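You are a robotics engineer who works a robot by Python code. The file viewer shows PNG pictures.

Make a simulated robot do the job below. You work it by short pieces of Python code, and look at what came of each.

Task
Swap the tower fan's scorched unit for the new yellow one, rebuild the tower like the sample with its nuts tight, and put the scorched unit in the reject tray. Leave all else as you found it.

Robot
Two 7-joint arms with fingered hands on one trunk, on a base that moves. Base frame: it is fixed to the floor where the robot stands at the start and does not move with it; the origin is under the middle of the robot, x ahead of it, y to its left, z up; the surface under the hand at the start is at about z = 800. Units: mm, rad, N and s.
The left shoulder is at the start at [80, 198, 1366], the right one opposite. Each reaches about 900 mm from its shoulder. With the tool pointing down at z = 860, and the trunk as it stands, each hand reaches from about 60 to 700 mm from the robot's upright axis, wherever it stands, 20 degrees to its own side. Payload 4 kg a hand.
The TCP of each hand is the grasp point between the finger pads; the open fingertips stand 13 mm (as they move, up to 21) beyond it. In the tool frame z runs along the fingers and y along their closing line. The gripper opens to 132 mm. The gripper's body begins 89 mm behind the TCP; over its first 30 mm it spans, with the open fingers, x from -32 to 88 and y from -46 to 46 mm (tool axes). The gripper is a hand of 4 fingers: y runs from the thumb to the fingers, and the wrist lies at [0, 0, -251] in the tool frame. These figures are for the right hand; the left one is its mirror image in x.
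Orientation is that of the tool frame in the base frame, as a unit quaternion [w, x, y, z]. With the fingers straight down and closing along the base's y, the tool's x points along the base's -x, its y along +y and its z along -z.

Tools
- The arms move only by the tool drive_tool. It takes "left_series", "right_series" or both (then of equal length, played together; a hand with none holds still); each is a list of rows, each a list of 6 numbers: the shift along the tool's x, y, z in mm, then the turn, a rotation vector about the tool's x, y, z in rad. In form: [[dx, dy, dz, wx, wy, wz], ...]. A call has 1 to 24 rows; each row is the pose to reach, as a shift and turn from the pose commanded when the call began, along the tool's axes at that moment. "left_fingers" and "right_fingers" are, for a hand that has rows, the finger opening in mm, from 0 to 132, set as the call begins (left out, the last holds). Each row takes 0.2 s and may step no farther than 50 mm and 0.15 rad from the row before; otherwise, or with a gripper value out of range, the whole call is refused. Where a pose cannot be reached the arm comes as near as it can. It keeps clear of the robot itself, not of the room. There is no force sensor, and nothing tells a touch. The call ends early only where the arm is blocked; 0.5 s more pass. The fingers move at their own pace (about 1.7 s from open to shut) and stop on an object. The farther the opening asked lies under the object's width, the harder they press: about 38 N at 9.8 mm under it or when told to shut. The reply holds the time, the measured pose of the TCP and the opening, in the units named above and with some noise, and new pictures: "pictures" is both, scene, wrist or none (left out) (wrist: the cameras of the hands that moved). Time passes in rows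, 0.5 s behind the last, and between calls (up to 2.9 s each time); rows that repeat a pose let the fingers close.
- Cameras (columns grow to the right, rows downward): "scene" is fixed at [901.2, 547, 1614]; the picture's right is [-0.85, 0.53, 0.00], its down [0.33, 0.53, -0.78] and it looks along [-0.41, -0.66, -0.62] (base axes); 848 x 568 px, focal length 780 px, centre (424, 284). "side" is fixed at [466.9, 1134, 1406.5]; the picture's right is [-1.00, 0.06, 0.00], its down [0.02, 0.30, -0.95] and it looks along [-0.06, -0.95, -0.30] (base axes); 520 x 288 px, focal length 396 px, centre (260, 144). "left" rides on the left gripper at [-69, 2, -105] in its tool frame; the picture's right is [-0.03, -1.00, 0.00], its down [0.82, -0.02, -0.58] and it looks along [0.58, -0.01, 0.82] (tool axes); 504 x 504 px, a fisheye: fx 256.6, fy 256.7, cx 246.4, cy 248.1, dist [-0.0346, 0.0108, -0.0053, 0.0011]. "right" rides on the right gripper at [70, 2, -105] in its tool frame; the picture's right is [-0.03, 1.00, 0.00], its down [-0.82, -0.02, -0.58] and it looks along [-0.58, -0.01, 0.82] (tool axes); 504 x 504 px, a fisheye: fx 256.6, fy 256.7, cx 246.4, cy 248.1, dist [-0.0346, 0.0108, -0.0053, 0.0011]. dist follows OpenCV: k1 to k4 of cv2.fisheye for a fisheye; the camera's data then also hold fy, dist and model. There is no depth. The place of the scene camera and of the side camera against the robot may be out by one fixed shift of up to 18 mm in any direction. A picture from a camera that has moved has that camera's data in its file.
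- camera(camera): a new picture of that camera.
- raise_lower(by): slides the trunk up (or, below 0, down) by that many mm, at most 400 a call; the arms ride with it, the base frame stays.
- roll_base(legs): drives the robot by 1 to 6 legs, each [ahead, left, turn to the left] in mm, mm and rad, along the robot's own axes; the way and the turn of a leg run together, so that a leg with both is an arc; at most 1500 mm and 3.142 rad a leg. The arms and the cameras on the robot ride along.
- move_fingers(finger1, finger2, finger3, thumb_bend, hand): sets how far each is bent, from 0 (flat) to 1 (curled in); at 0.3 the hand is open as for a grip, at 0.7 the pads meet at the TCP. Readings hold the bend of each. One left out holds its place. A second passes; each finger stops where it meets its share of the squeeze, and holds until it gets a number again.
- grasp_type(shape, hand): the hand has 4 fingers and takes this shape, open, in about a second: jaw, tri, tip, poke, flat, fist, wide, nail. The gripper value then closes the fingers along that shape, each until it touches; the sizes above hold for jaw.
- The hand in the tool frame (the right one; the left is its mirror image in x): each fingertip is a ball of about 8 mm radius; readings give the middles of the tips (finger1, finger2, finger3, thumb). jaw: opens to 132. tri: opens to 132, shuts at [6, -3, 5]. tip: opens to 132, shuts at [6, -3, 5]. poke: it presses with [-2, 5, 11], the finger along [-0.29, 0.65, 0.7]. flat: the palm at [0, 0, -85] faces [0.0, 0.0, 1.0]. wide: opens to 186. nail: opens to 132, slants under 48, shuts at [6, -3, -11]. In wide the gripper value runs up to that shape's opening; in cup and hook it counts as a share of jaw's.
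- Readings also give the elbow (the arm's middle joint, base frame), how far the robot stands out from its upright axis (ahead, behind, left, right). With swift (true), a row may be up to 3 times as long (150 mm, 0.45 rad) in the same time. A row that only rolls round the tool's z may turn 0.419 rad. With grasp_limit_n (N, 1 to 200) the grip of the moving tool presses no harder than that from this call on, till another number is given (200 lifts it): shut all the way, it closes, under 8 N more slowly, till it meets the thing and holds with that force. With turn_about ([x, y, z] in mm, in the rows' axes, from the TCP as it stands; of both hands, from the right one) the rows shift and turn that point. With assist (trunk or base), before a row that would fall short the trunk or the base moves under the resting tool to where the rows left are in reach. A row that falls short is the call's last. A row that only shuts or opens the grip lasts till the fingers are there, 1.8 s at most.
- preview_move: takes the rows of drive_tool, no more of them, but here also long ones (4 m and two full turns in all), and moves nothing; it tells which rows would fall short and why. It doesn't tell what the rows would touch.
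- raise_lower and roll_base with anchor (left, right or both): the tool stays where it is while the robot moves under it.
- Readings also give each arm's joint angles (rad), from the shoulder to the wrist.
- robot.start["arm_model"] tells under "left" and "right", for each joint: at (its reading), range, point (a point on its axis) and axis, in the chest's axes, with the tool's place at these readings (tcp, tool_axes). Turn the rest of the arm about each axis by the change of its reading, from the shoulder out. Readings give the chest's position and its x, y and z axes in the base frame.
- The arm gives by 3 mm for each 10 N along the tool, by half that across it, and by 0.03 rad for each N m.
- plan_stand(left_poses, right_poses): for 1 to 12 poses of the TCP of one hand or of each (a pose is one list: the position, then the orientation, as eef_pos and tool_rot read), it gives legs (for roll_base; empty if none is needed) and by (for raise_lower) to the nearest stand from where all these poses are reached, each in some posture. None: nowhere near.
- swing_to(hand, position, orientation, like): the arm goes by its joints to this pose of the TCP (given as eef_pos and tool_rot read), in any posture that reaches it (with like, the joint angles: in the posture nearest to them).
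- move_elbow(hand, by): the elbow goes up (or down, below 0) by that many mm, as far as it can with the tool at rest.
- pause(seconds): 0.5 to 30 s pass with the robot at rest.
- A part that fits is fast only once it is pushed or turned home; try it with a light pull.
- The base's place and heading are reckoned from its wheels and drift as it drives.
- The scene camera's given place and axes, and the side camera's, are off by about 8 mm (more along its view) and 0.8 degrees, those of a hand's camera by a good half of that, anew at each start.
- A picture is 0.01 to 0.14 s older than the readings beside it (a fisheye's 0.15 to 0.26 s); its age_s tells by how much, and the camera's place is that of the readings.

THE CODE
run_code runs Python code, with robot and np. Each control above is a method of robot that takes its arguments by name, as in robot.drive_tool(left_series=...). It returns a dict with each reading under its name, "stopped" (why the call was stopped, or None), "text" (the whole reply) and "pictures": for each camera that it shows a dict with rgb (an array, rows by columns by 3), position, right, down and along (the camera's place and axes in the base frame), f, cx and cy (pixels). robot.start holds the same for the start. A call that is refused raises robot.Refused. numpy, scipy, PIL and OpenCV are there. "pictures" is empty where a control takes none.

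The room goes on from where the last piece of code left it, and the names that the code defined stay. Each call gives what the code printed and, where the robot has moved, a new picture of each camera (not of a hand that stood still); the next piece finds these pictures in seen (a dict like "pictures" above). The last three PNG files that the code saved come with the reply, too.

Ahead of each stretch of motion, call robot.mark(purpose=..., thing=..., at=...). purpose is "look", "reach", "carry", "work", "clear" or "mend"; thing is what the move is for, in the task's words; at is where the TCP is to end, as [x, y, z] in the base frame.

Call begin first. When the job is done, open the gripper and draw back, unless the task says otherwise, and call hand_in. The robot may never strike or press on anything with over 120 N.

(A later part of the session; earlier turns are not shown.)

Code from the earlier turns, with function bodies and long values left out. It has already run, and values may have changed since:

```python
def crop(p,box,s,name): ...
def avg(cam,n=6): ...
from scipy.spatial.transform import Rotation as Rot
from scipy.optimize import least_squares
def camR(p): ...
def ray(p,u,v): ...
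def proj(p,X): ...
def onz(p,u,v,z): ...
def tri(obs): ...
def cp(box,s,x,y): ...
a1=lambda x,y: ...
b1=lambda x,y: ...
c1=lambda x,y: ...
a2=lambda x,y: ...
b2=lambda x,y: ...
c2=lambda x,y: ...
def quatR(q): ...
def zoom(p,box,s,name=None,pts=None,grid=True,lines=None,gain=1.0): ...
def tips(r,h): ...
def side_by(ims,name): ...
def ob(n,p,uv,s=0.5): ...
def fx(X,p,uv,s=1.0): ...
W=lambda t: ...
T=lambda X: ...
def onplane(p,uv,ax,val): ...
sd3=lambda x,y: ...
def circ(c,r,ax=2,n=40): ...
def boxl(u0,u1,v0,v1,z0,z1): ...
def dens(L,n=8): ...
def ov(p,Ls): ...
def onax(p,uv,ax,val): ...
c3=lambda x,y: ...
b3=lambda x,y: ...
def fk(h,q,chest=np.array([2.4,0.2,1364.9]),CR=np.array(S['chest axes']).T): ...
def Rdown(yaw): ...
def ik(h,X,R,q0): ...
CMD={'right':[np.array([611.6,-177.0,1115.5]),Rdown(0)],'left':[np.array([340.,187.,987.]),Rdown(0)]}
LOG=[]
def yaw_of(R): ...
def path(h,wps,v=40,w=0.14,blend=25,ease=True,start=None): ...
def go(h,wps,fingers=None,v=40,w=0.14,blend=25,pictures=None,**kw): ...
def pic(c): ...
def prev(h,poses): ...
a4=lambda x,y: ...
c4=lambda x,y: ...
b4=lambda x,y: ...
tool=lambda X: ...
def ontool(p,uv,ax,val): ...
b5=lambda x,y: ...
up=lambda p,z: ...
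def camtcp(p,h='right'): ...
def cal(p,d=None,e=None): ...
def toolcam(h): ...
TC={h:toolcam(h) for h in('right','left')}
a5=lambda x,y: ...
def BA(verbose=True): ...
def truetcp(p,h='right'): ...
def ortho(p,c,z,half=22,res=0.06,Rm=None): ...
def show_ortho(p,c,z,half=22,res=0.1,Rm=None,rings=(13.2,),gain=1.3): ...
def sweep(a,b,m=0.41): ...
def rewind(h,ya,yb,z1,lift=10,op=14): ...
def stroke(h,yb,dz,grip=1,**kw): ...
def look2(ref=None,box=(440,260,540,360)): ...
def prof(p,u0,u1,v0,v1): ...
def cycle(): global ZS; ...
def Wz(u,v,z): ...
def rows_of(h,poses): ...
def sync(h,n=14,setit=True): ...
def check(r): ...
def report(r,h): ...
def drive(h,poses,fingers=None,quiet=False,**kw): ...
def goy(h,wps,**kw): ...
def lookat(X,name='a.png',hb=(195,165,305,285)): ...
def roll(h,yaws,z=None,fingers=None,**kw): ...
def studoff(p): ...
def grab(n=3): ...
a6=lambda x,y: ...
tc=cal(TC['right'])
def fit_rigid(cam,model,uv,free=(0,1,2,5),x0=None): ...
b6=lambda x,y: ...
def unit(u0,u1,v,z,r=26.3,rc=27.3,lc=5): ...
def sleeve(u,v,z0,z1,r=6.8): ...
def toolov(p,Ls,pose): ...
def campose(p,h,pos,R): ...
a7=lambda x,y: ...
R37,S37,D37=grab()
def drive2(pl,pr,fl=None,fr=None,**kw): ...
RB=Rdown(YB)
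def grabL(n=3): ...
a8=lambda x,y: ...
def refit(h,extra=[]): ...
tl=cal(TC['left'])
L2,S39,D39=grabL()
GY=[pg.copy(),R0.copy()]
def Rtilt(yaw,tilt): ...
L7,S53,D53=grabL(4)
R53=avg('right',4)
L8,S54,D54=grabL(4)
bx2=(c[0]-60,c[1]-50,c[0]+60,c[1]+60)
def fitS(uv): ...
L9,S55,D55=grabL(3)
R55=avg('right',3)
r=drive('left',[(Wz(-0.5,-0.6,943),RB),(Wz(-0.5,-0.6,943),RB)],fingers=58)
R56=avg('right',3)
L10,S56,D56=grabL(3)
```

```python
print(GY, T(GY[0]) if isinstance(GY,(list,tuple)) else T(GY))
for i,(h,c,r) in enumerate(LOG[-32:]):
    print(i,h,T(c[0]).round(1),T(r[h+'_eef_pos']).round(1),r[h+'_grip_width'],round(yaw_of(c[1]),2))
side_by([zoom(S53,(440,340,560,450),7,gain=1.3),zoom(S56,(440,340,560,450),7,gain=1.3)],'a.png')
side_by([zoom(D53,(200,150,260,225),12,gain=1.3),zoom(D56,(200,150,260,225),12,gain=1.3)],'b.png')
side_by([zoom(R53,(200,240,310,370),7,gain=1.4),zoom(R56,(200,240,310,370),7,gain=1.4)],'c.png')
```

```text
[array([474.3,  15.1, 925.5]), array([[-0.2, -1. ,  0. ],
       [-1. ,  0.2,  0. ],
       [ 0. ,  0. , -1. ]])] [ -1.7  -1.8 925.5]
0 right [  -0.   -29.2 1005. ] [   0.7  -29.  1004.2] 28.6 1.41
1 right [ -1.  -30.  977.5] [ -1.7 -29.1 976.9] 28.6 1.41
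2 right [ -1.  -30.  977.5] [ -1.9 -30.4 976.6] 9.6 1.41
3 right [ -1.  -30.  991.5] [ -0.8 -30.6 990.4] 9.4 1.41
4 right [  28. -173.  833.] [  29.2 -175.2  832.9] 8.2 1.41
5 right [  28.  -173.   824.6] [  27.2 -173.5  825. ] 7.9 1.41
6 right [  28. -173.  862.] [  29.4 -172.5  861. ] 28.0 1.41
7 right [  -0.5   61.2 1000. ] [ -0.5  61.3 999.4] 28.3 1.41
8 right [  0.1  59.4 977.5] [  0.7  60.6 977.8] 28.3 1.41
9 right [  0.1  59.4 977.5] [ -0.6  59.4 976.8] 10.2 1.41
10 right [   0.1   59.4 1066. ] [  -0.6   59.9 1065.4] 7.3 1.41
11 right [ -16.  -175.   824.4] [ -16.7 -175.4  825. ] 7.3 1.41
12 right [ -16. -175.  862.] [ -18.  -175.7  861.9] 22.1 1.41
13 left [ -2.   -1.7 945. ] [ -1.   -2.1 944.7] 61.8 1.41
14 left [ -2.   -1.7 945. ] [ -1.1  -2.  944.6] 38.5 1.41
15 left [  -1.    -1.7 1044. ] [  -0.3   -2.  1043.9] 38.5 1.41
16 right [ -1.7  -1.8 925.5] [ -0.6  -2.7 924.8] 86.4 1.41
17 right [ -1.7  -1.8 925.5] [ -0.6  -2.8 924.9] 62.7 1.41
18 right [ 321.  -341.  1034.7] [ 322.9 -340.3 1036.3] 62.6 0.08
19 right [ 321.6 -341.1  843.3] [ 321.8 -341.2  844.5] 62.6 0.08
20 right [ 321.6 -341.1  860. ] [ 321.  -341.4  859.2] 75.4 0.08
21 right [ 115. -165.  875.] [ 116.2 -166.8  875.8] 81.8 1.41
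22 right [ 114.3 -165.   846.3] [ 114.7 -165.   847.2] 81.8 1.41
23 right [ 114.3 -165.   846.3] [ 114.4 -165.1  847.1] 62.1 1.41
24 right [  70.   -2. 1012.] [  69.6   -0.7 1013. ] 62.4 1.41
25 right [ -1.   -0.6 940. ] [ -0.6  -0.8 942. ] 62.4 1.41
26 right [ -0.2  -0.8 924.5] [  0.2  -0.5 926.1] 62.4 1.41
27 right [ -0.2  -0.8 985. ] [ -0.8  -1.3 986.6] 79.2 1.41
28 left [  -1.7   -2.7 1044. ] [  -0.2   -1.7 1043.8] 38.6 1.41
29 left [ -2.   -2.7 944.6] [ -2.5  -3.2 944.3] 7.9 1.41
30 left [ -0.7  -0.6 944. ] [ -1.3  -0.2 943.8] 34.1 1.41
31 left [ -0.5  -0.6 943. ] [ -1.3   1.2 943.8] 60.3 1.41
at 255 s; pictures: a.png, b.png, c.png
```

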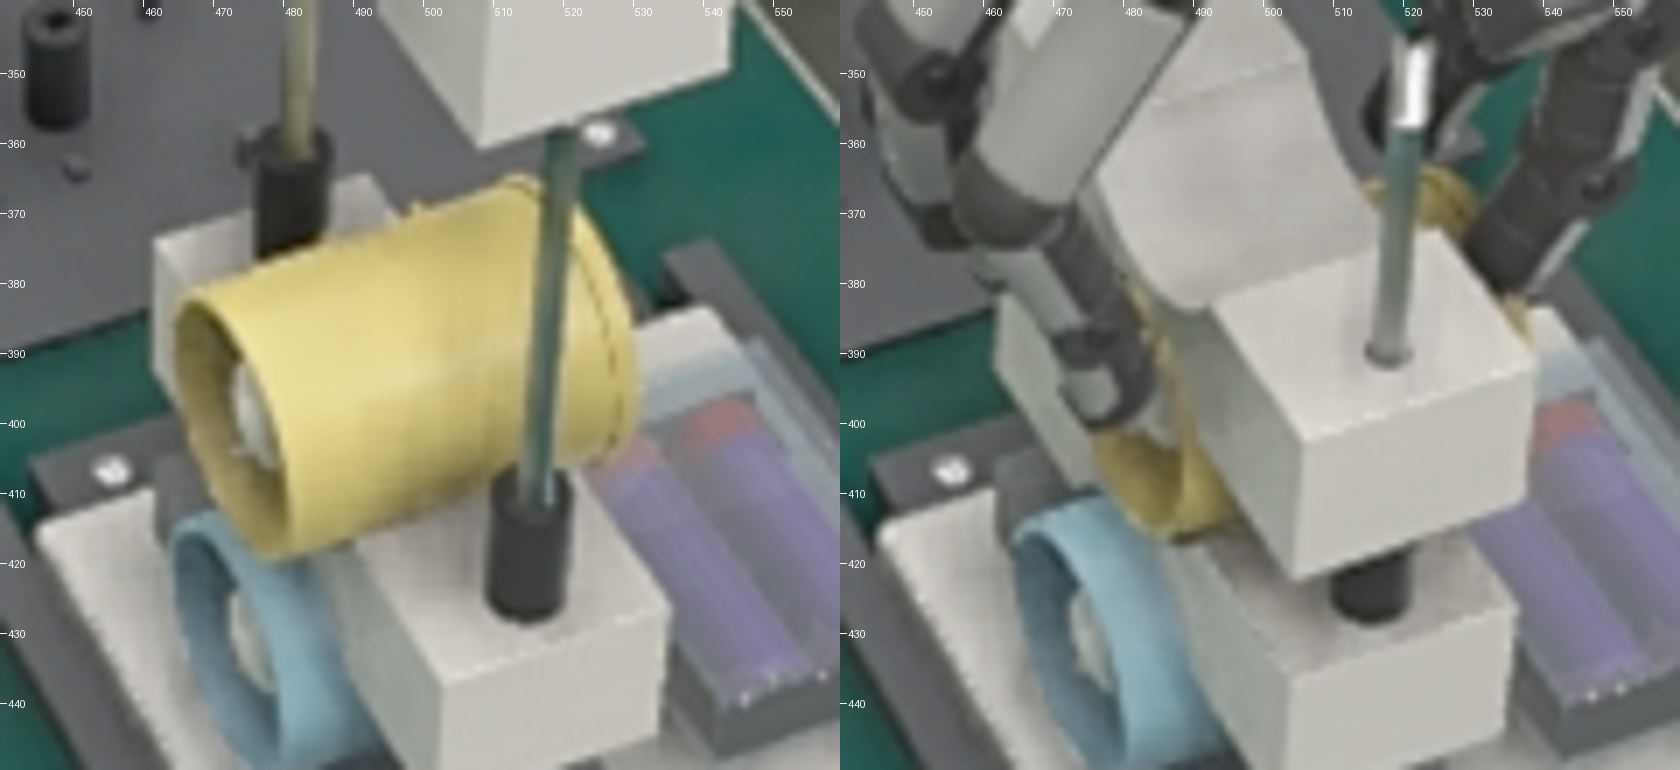

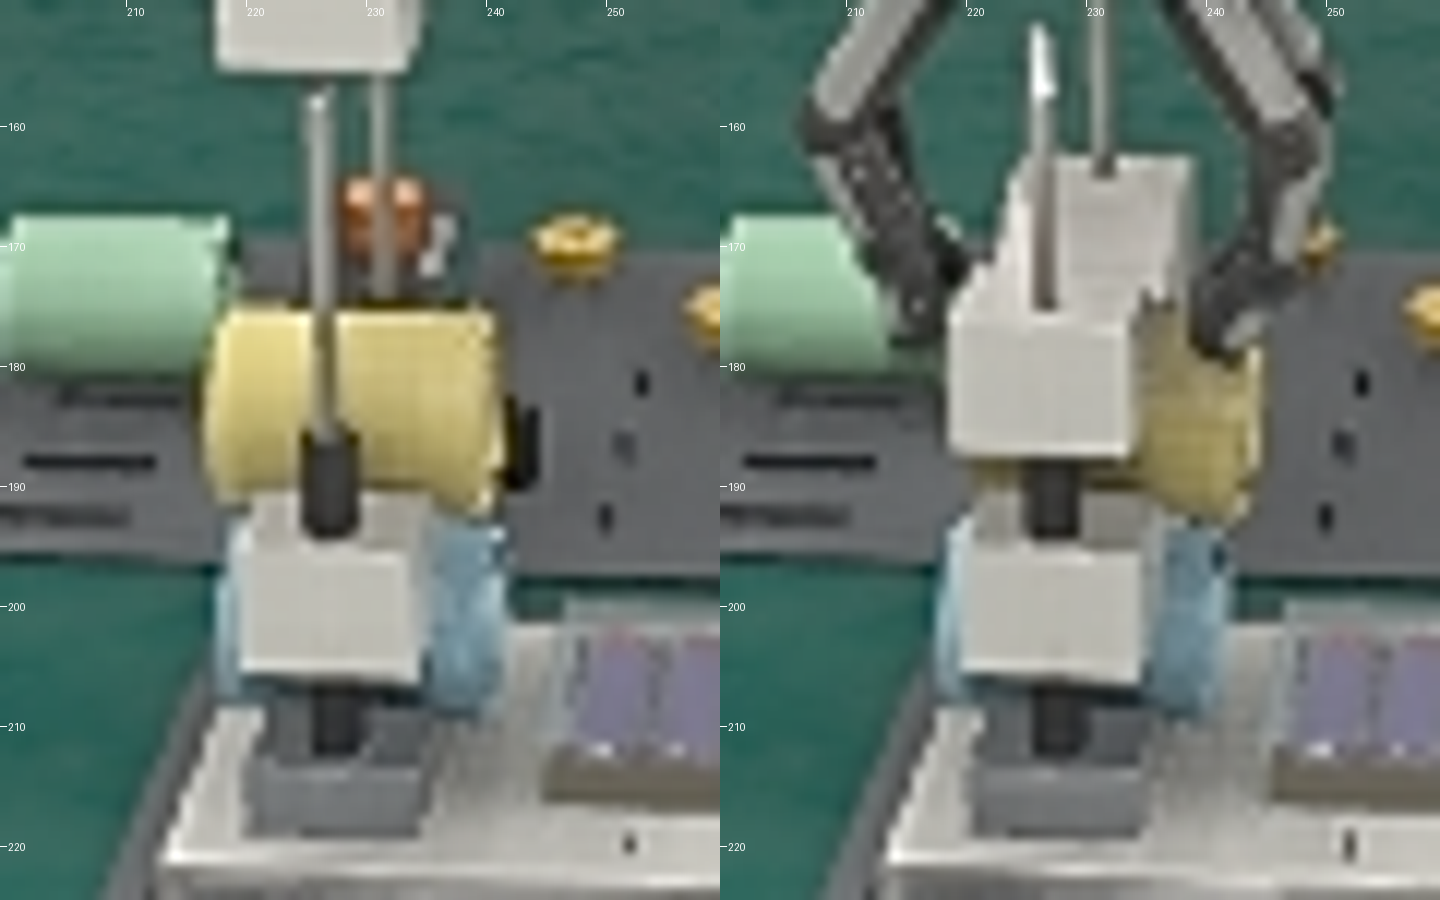

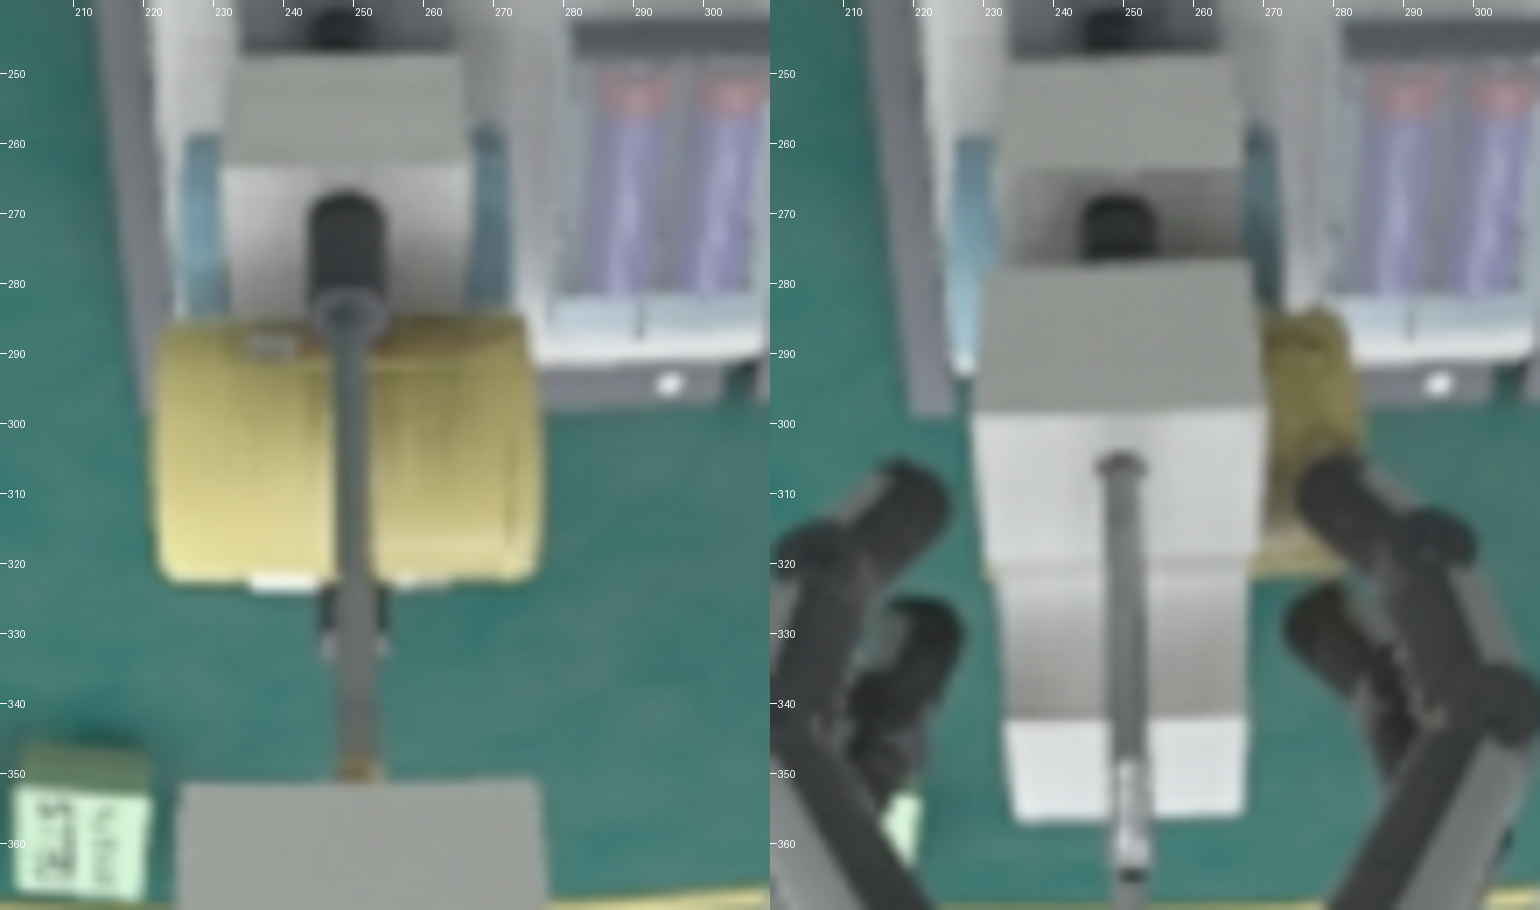

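```python
robot.mark(purpose='mend',thing='new yellow unit',at=Wz(-10,-1,926).tolist())
r=drive('left',[(Wz(-0.7,-0.8,947),RB),(Wz(-1.5,-1,950),RB)])
r=drive('left',[(Wz(-2.5,-1,951),RB),(Wz(-6,-1,951),RB),(Wz(-10,-1,949),RB),(Wz(-10,-1,941),RB),(Wz(-10,-1,931),RB),(Wz(-10,-1,926),RB)],fingers=86)
L11,S57,D57=grabL(3); R57=avg('right',3); R57['cam']='right'
side_by([zoom(S57,(430,320,570,450),6,gain=1.3),zoom(D57,(200,140,260,215),11,gain=1.3)],'a.png')
zoom(L11,(90,100,420,430),3.0,'b.png',gain=1.5)
side_by([zoom(R57,(190,240,330,370),7,gain=1.4)],'c.png')
print(r['left_fingertips'])
```

```text
left t=255.4 T [ -1.   -1.7 950.5] cmdT [ -1.5  -1.  950. ] rot err [-3. -3. -0.] yaw 1.41 w 58.6 q [-0.43, -0.11, 0.9, 0.99, 2.35, 2.22, -0.52] stopped: None
   chest z 1433.3
left t=257.1 T [-11.2  -1.9 926.8] cmdT [-10.  -1. 926.] rot err [-2. -1. -0.] yaw 1.41 w 82.6 q [-0.44, -0.13, 0.85, 1.02, 2.4, 2.15, -0.47] stopped: None
   chest z 1433.3
[[-17.8, 51.3, 4.5], [17.5, 51.6, 5.9], [17.6, -50.8, 5.9], [-17.9, -51.0, 5.1]]
at 257 s; pictures: scene, left, side, a.png, b.png, c.png
```

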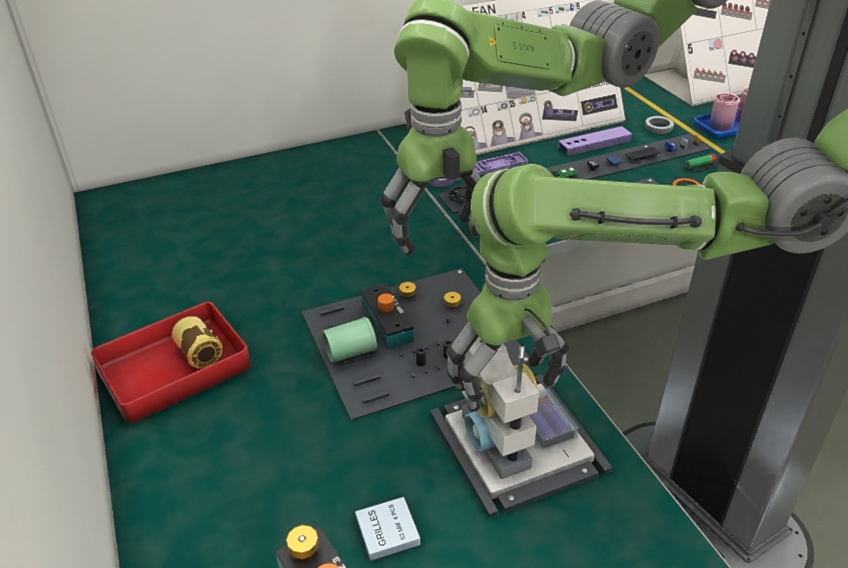

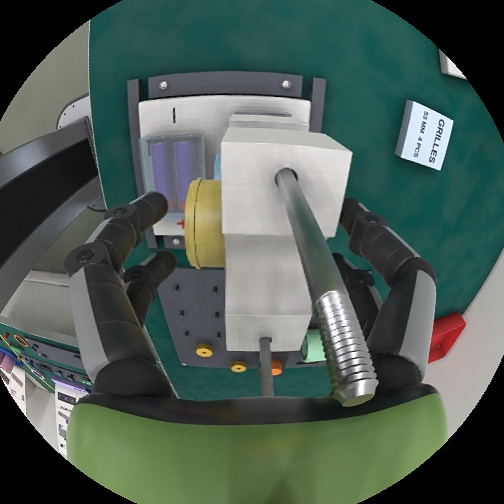

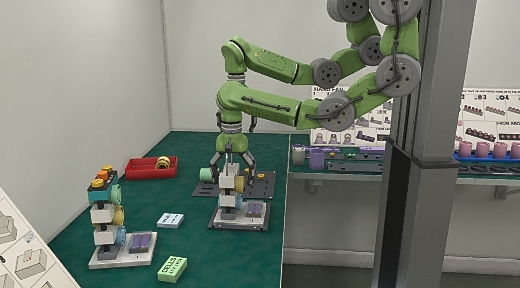

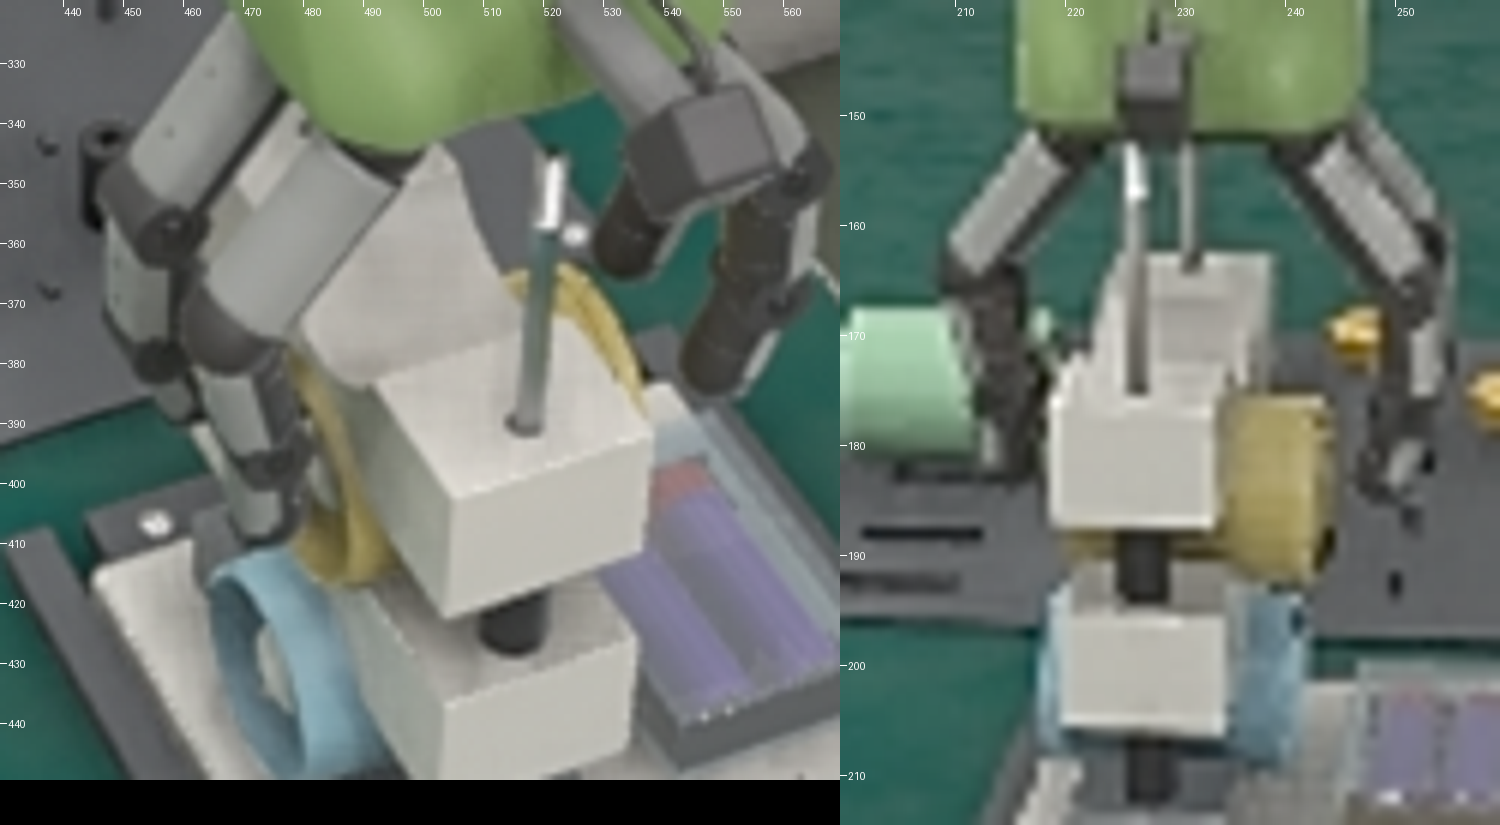

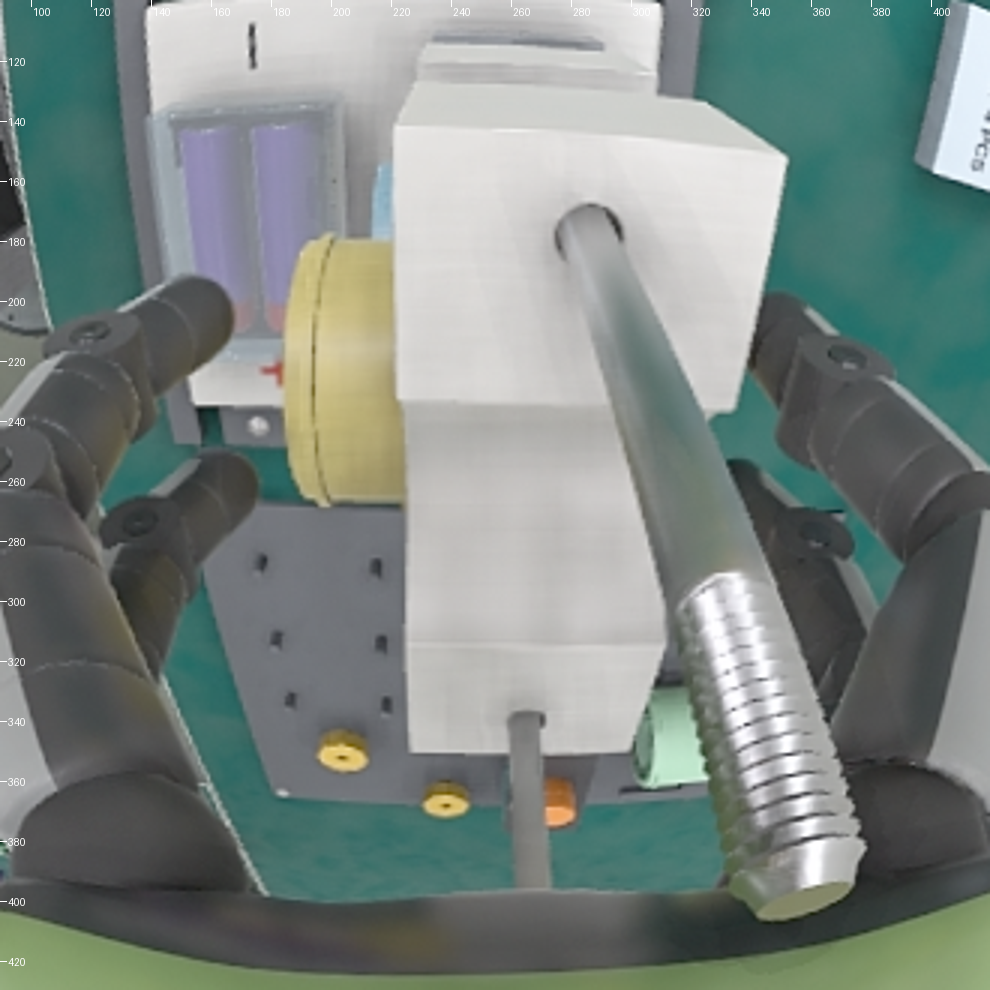

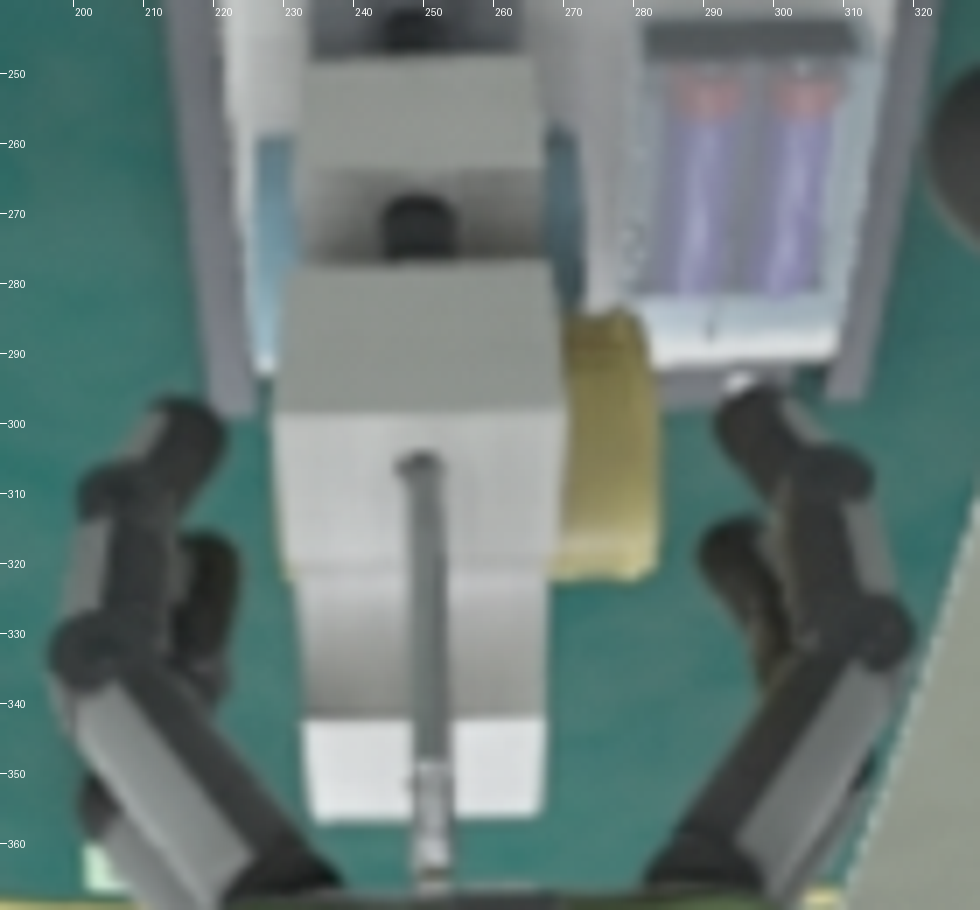

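```python
robot.mark(purpose='mend',thing='new yellow unit',at=Wz(-1,-1,926).tolist())
r=drive('left',[(Wz(-10,-1,926),RB)],fingers=0,grasp_limit_n=10)
r=drive('left',[(Wz(u,-1,926),RB) for u in (-8.5,-5.5,-2.5,-0.9)])
L12,S58,D58=grabL(3); R58=avg('right',3); R58['cam']='right'
side_by([zoom(S58,(430,320,570,450),6,gain=1.3),zoom(D58,(200,140,260,215),11,gain=1.3)],'a.png')
zoom(L12,(90,100,420,430),3.0,'b.png',gain=1.5)
side_by([zoom(R53,(200,240,310,370),7,gain=1.4),zoom(R58,(200,240,310,370),7,gain=1.4)],'c.png')
print(r['left_fingertips'])
```

```text
left t=258.7 T [-11.1  -1.9 926.6] cmdT [-10.  -1. 926.] rot err [-2. -1. -0.] yaw 1.41 w 63.1 q [-0.44, -0.13, 0.85, 1.02, 2.4, 2.15, -0.47] stopped: None
   chest z 1433.3
left t=259.7 T [ -2.5  -2.1 926.1] cmdT [ -0.9  -1.  926. ] rot err [-3.  0. -0.] yaw 1.41 w 63.1 q [-0.43, -0.09, 0.83, 0.98, 2.4, 2.14, -0.47] stopped: None
   chest z 1433.4
[[-18.5, 38.6, 5.5], [17.9, 38.6, 4.8], [18.0, -40.4, 4.9], [-18.1, -40.1, 5.1]]
at 260 s; pictures: scene, left, side, a.png, b.png, c.png
```

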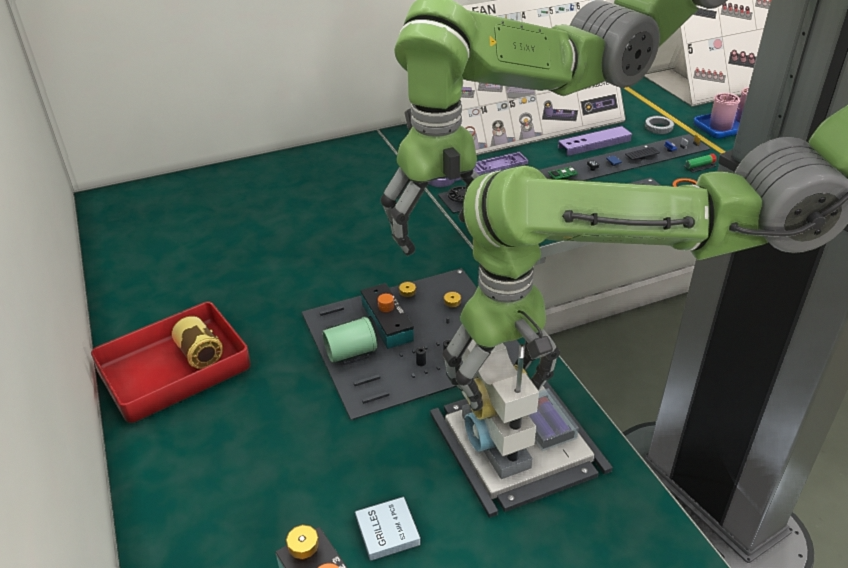

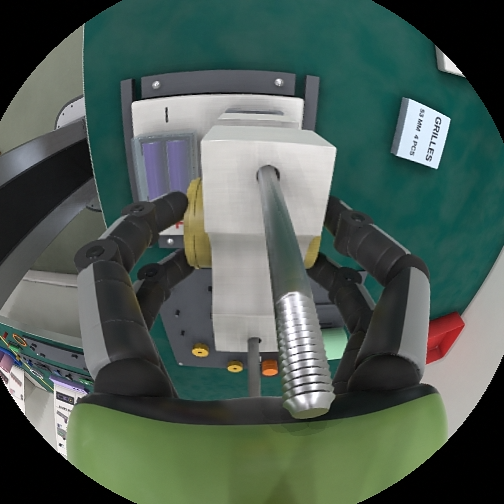

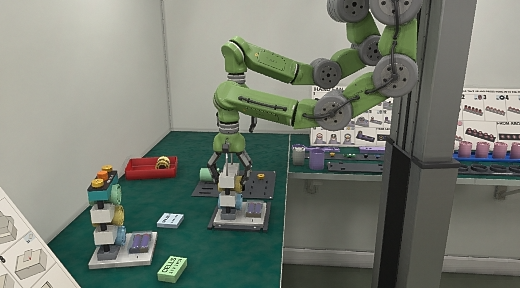

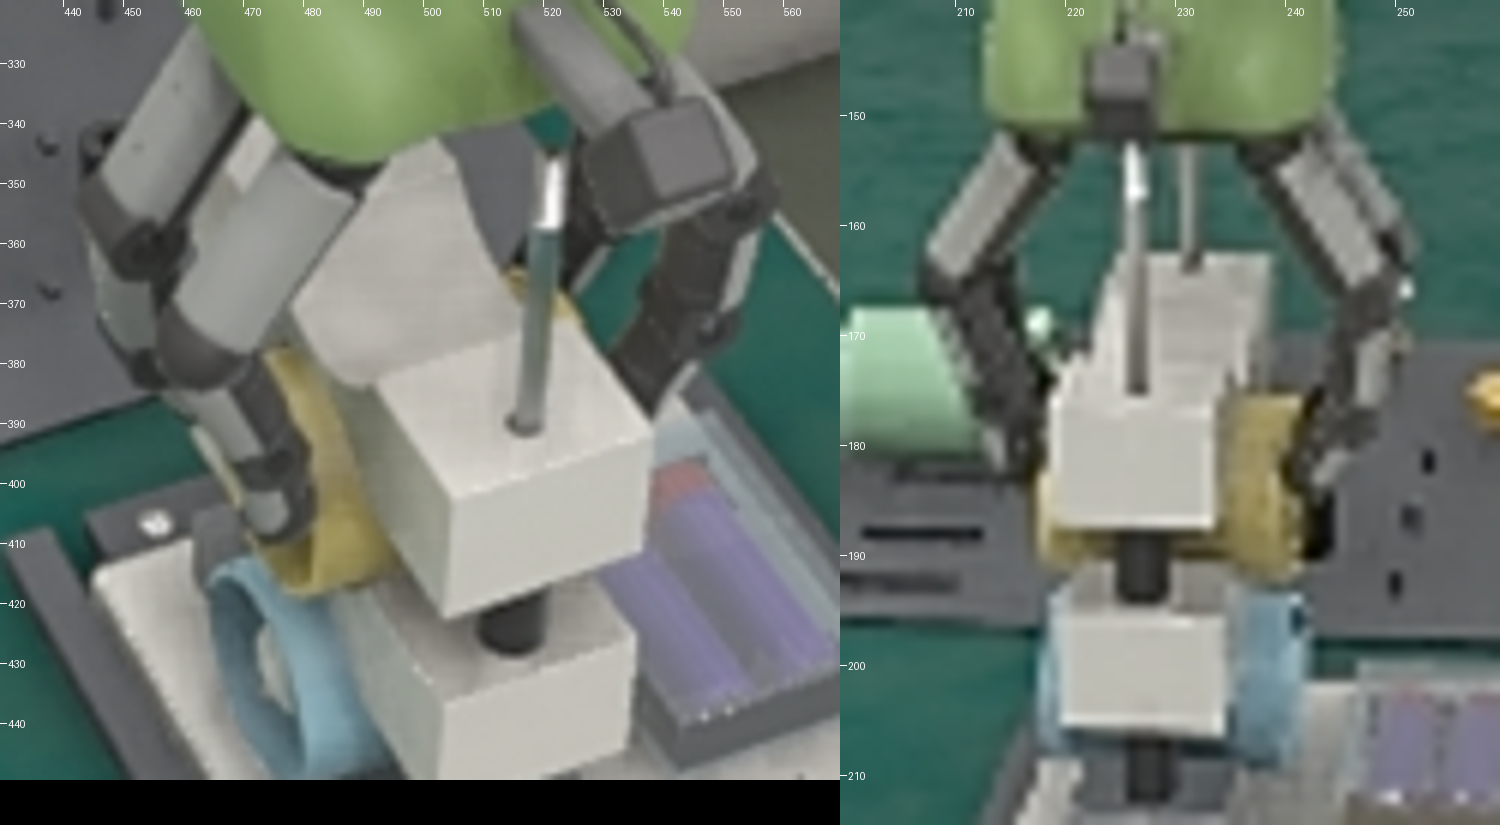

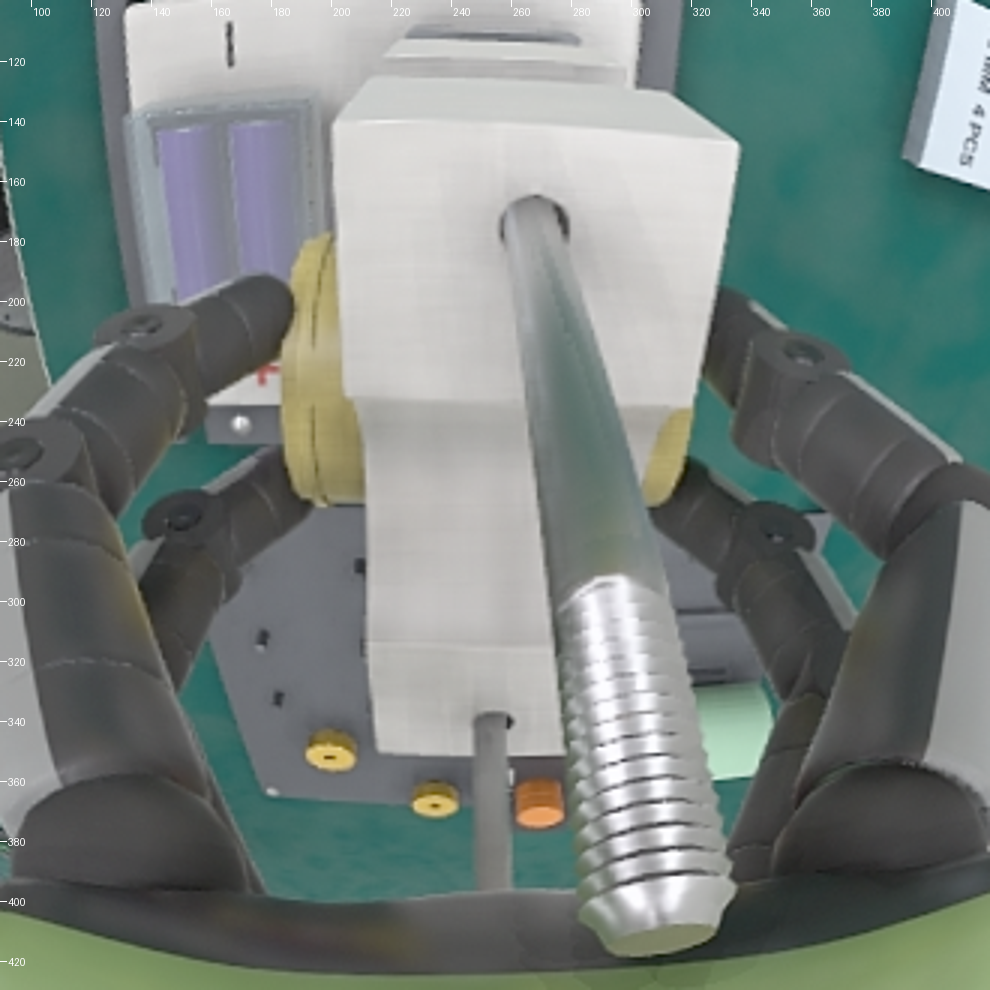

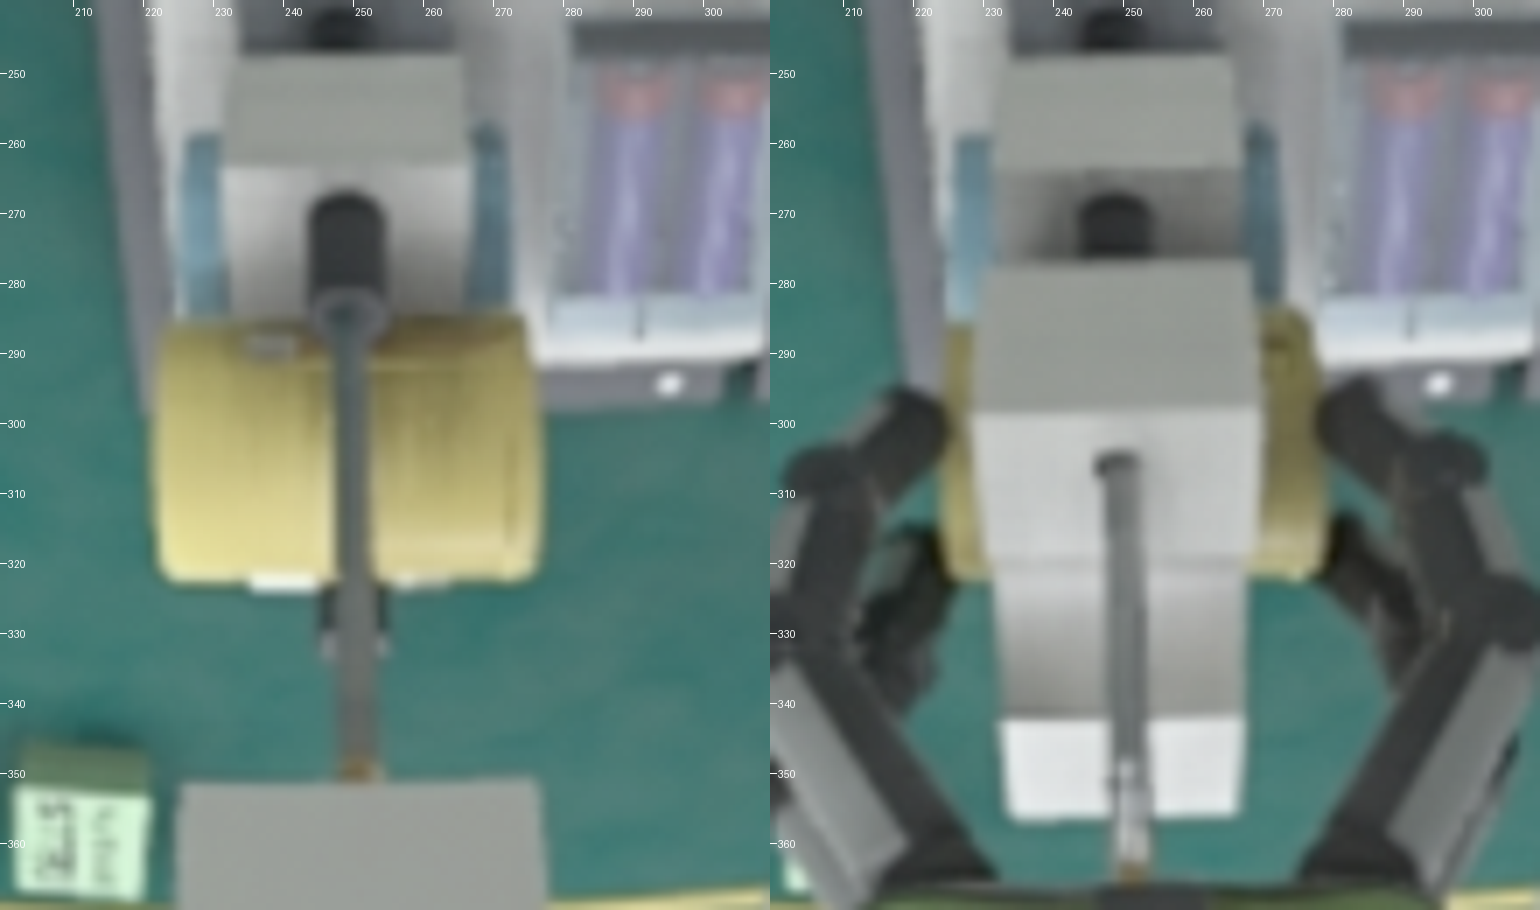

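```python
r=drive('left',[(Wz(u,-1,926),RB) for u in (0.6,1.8)])
L13,S59,D59=grabL(3); R59=avg('right',3); R59['cam']='right'
side_by([zoom(S53,(440,340,560,450),7,gain=1.3),zoom(S59,(440,340,560,450),7,gain=1.3)],'a.png')
side_by([zoom(R53,(200,240,310,370),7,gain=1.4),zoom(R59,(200,240,310,370),7,gain=1.4)],'c.png')
print(r['left_fingertips'])
```

```text
left t=260.5 T [  1.4  -1.1 925.7] cmdT [  1.8  -1.  926. ] rot err [-1.  2. -0.] yaw 1.41 w 63.1 q [-0.43, -0.07, 0.82, 0.98, 2.4, 2.14, -0.47] stopped: None
   chest z 1433.3
[[-18.5, 38.6, 5.5], [17.9, 38.6, 4.8], [18.0, -40.4, 4.9], [-18.1, -40.1, 5.1]]
at 261 s; pictures: scene, left, side, a.png, c.png
```

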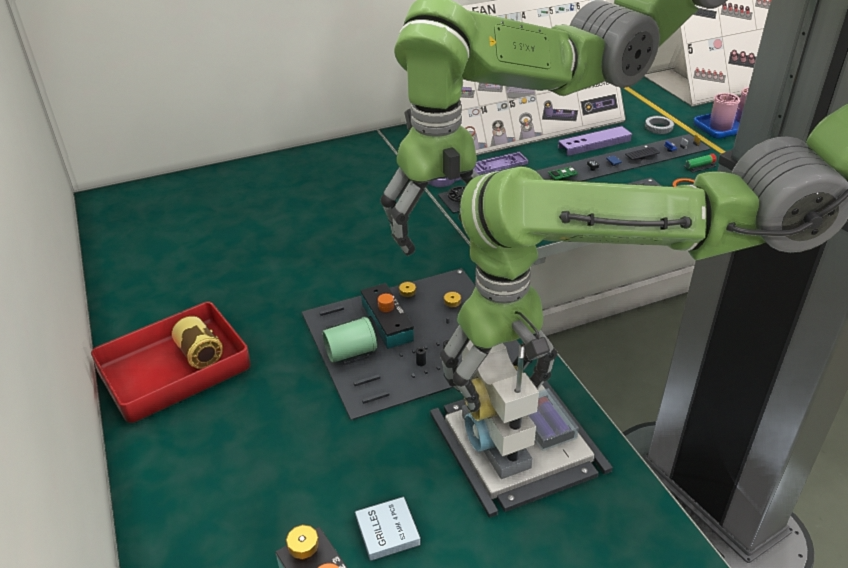

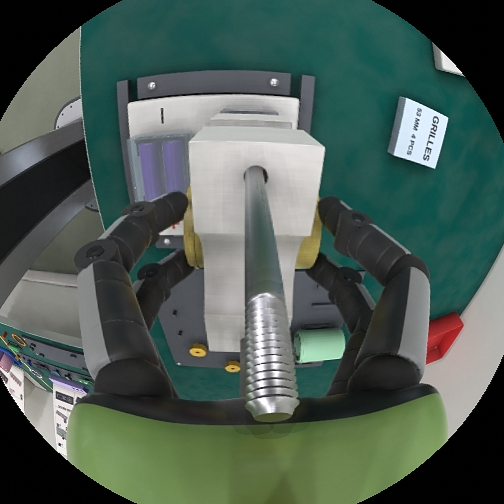

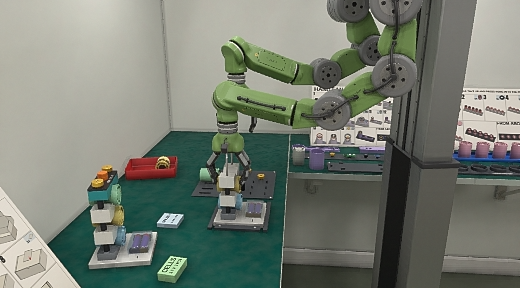

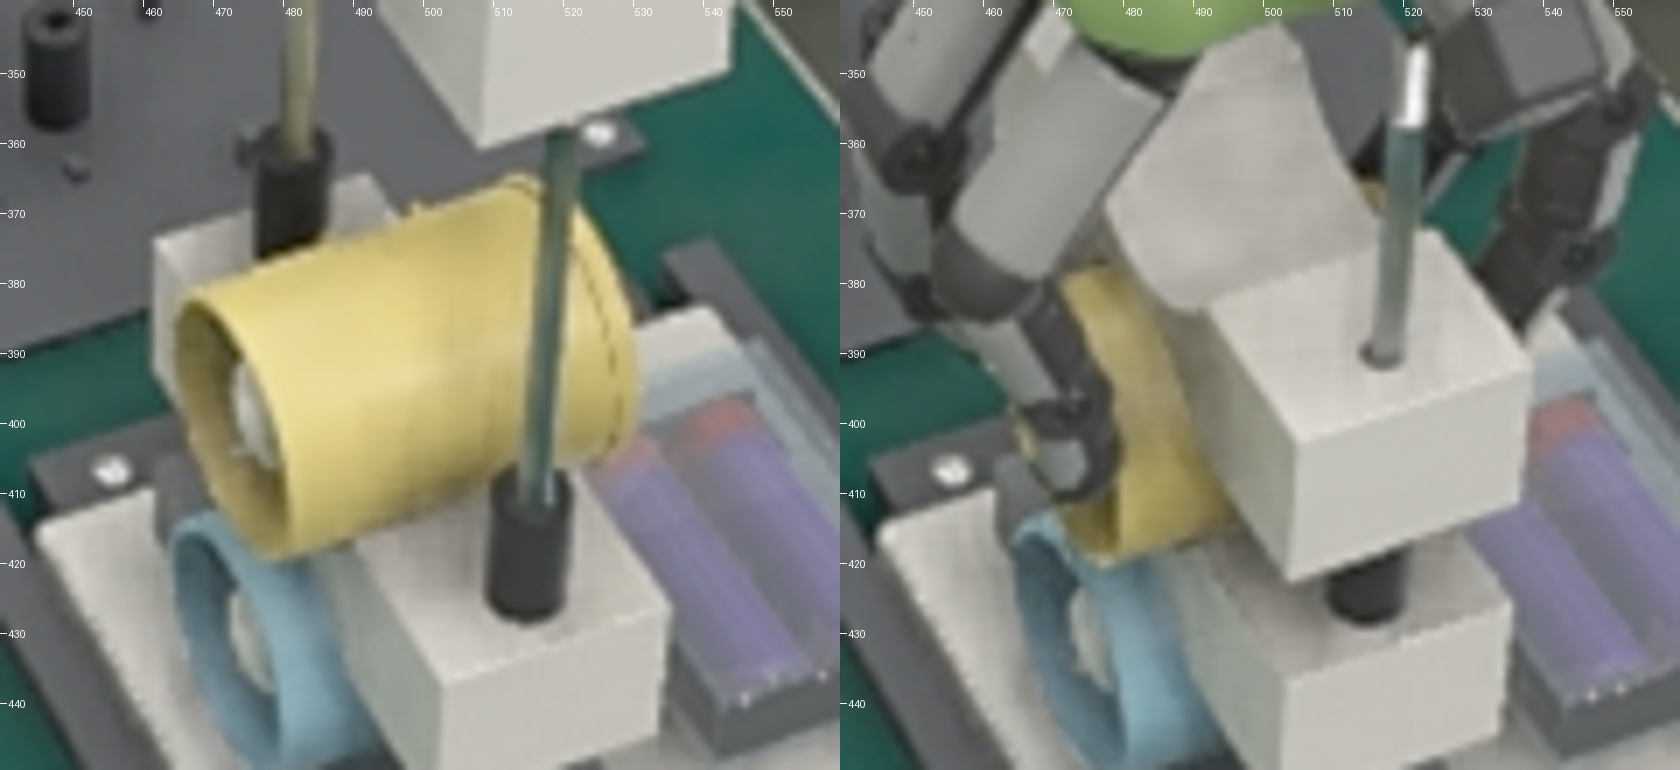

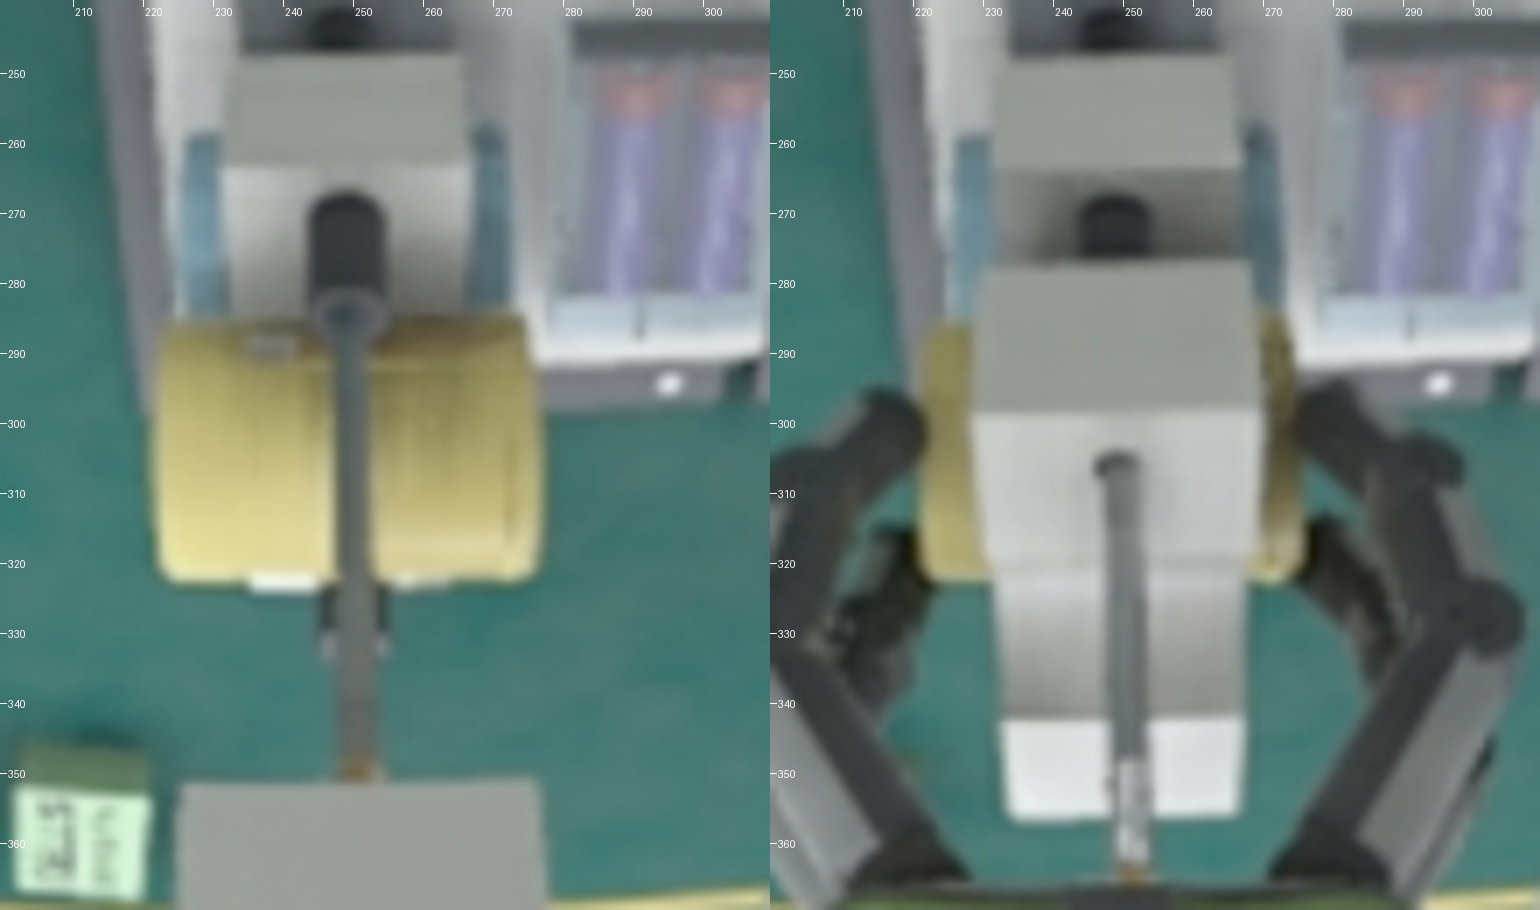

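```python
print(T(robot.start['left_eef_pos']), yaw_of(quatR(robot.start['left_tool_rot'])))
print('R37',onz(tc,247.3,194.7,32))
q=campose(R59,'right',*CMD['right'])
zoom(R59,(205,125,280,165),14,'a.png',gain=1.8)
zoom(S53,(405,330,465,375),16,'b.png',gain=1.8)
zoom(R37,(180,160,310,240),8,'c.png',gain=1.8)
```

```text
[-161.6  147.2  987. ] -0.0
R37 [ 9.5 -0.1 32. ]
at 261 s; pictures: a.png, b.png, c.png
```

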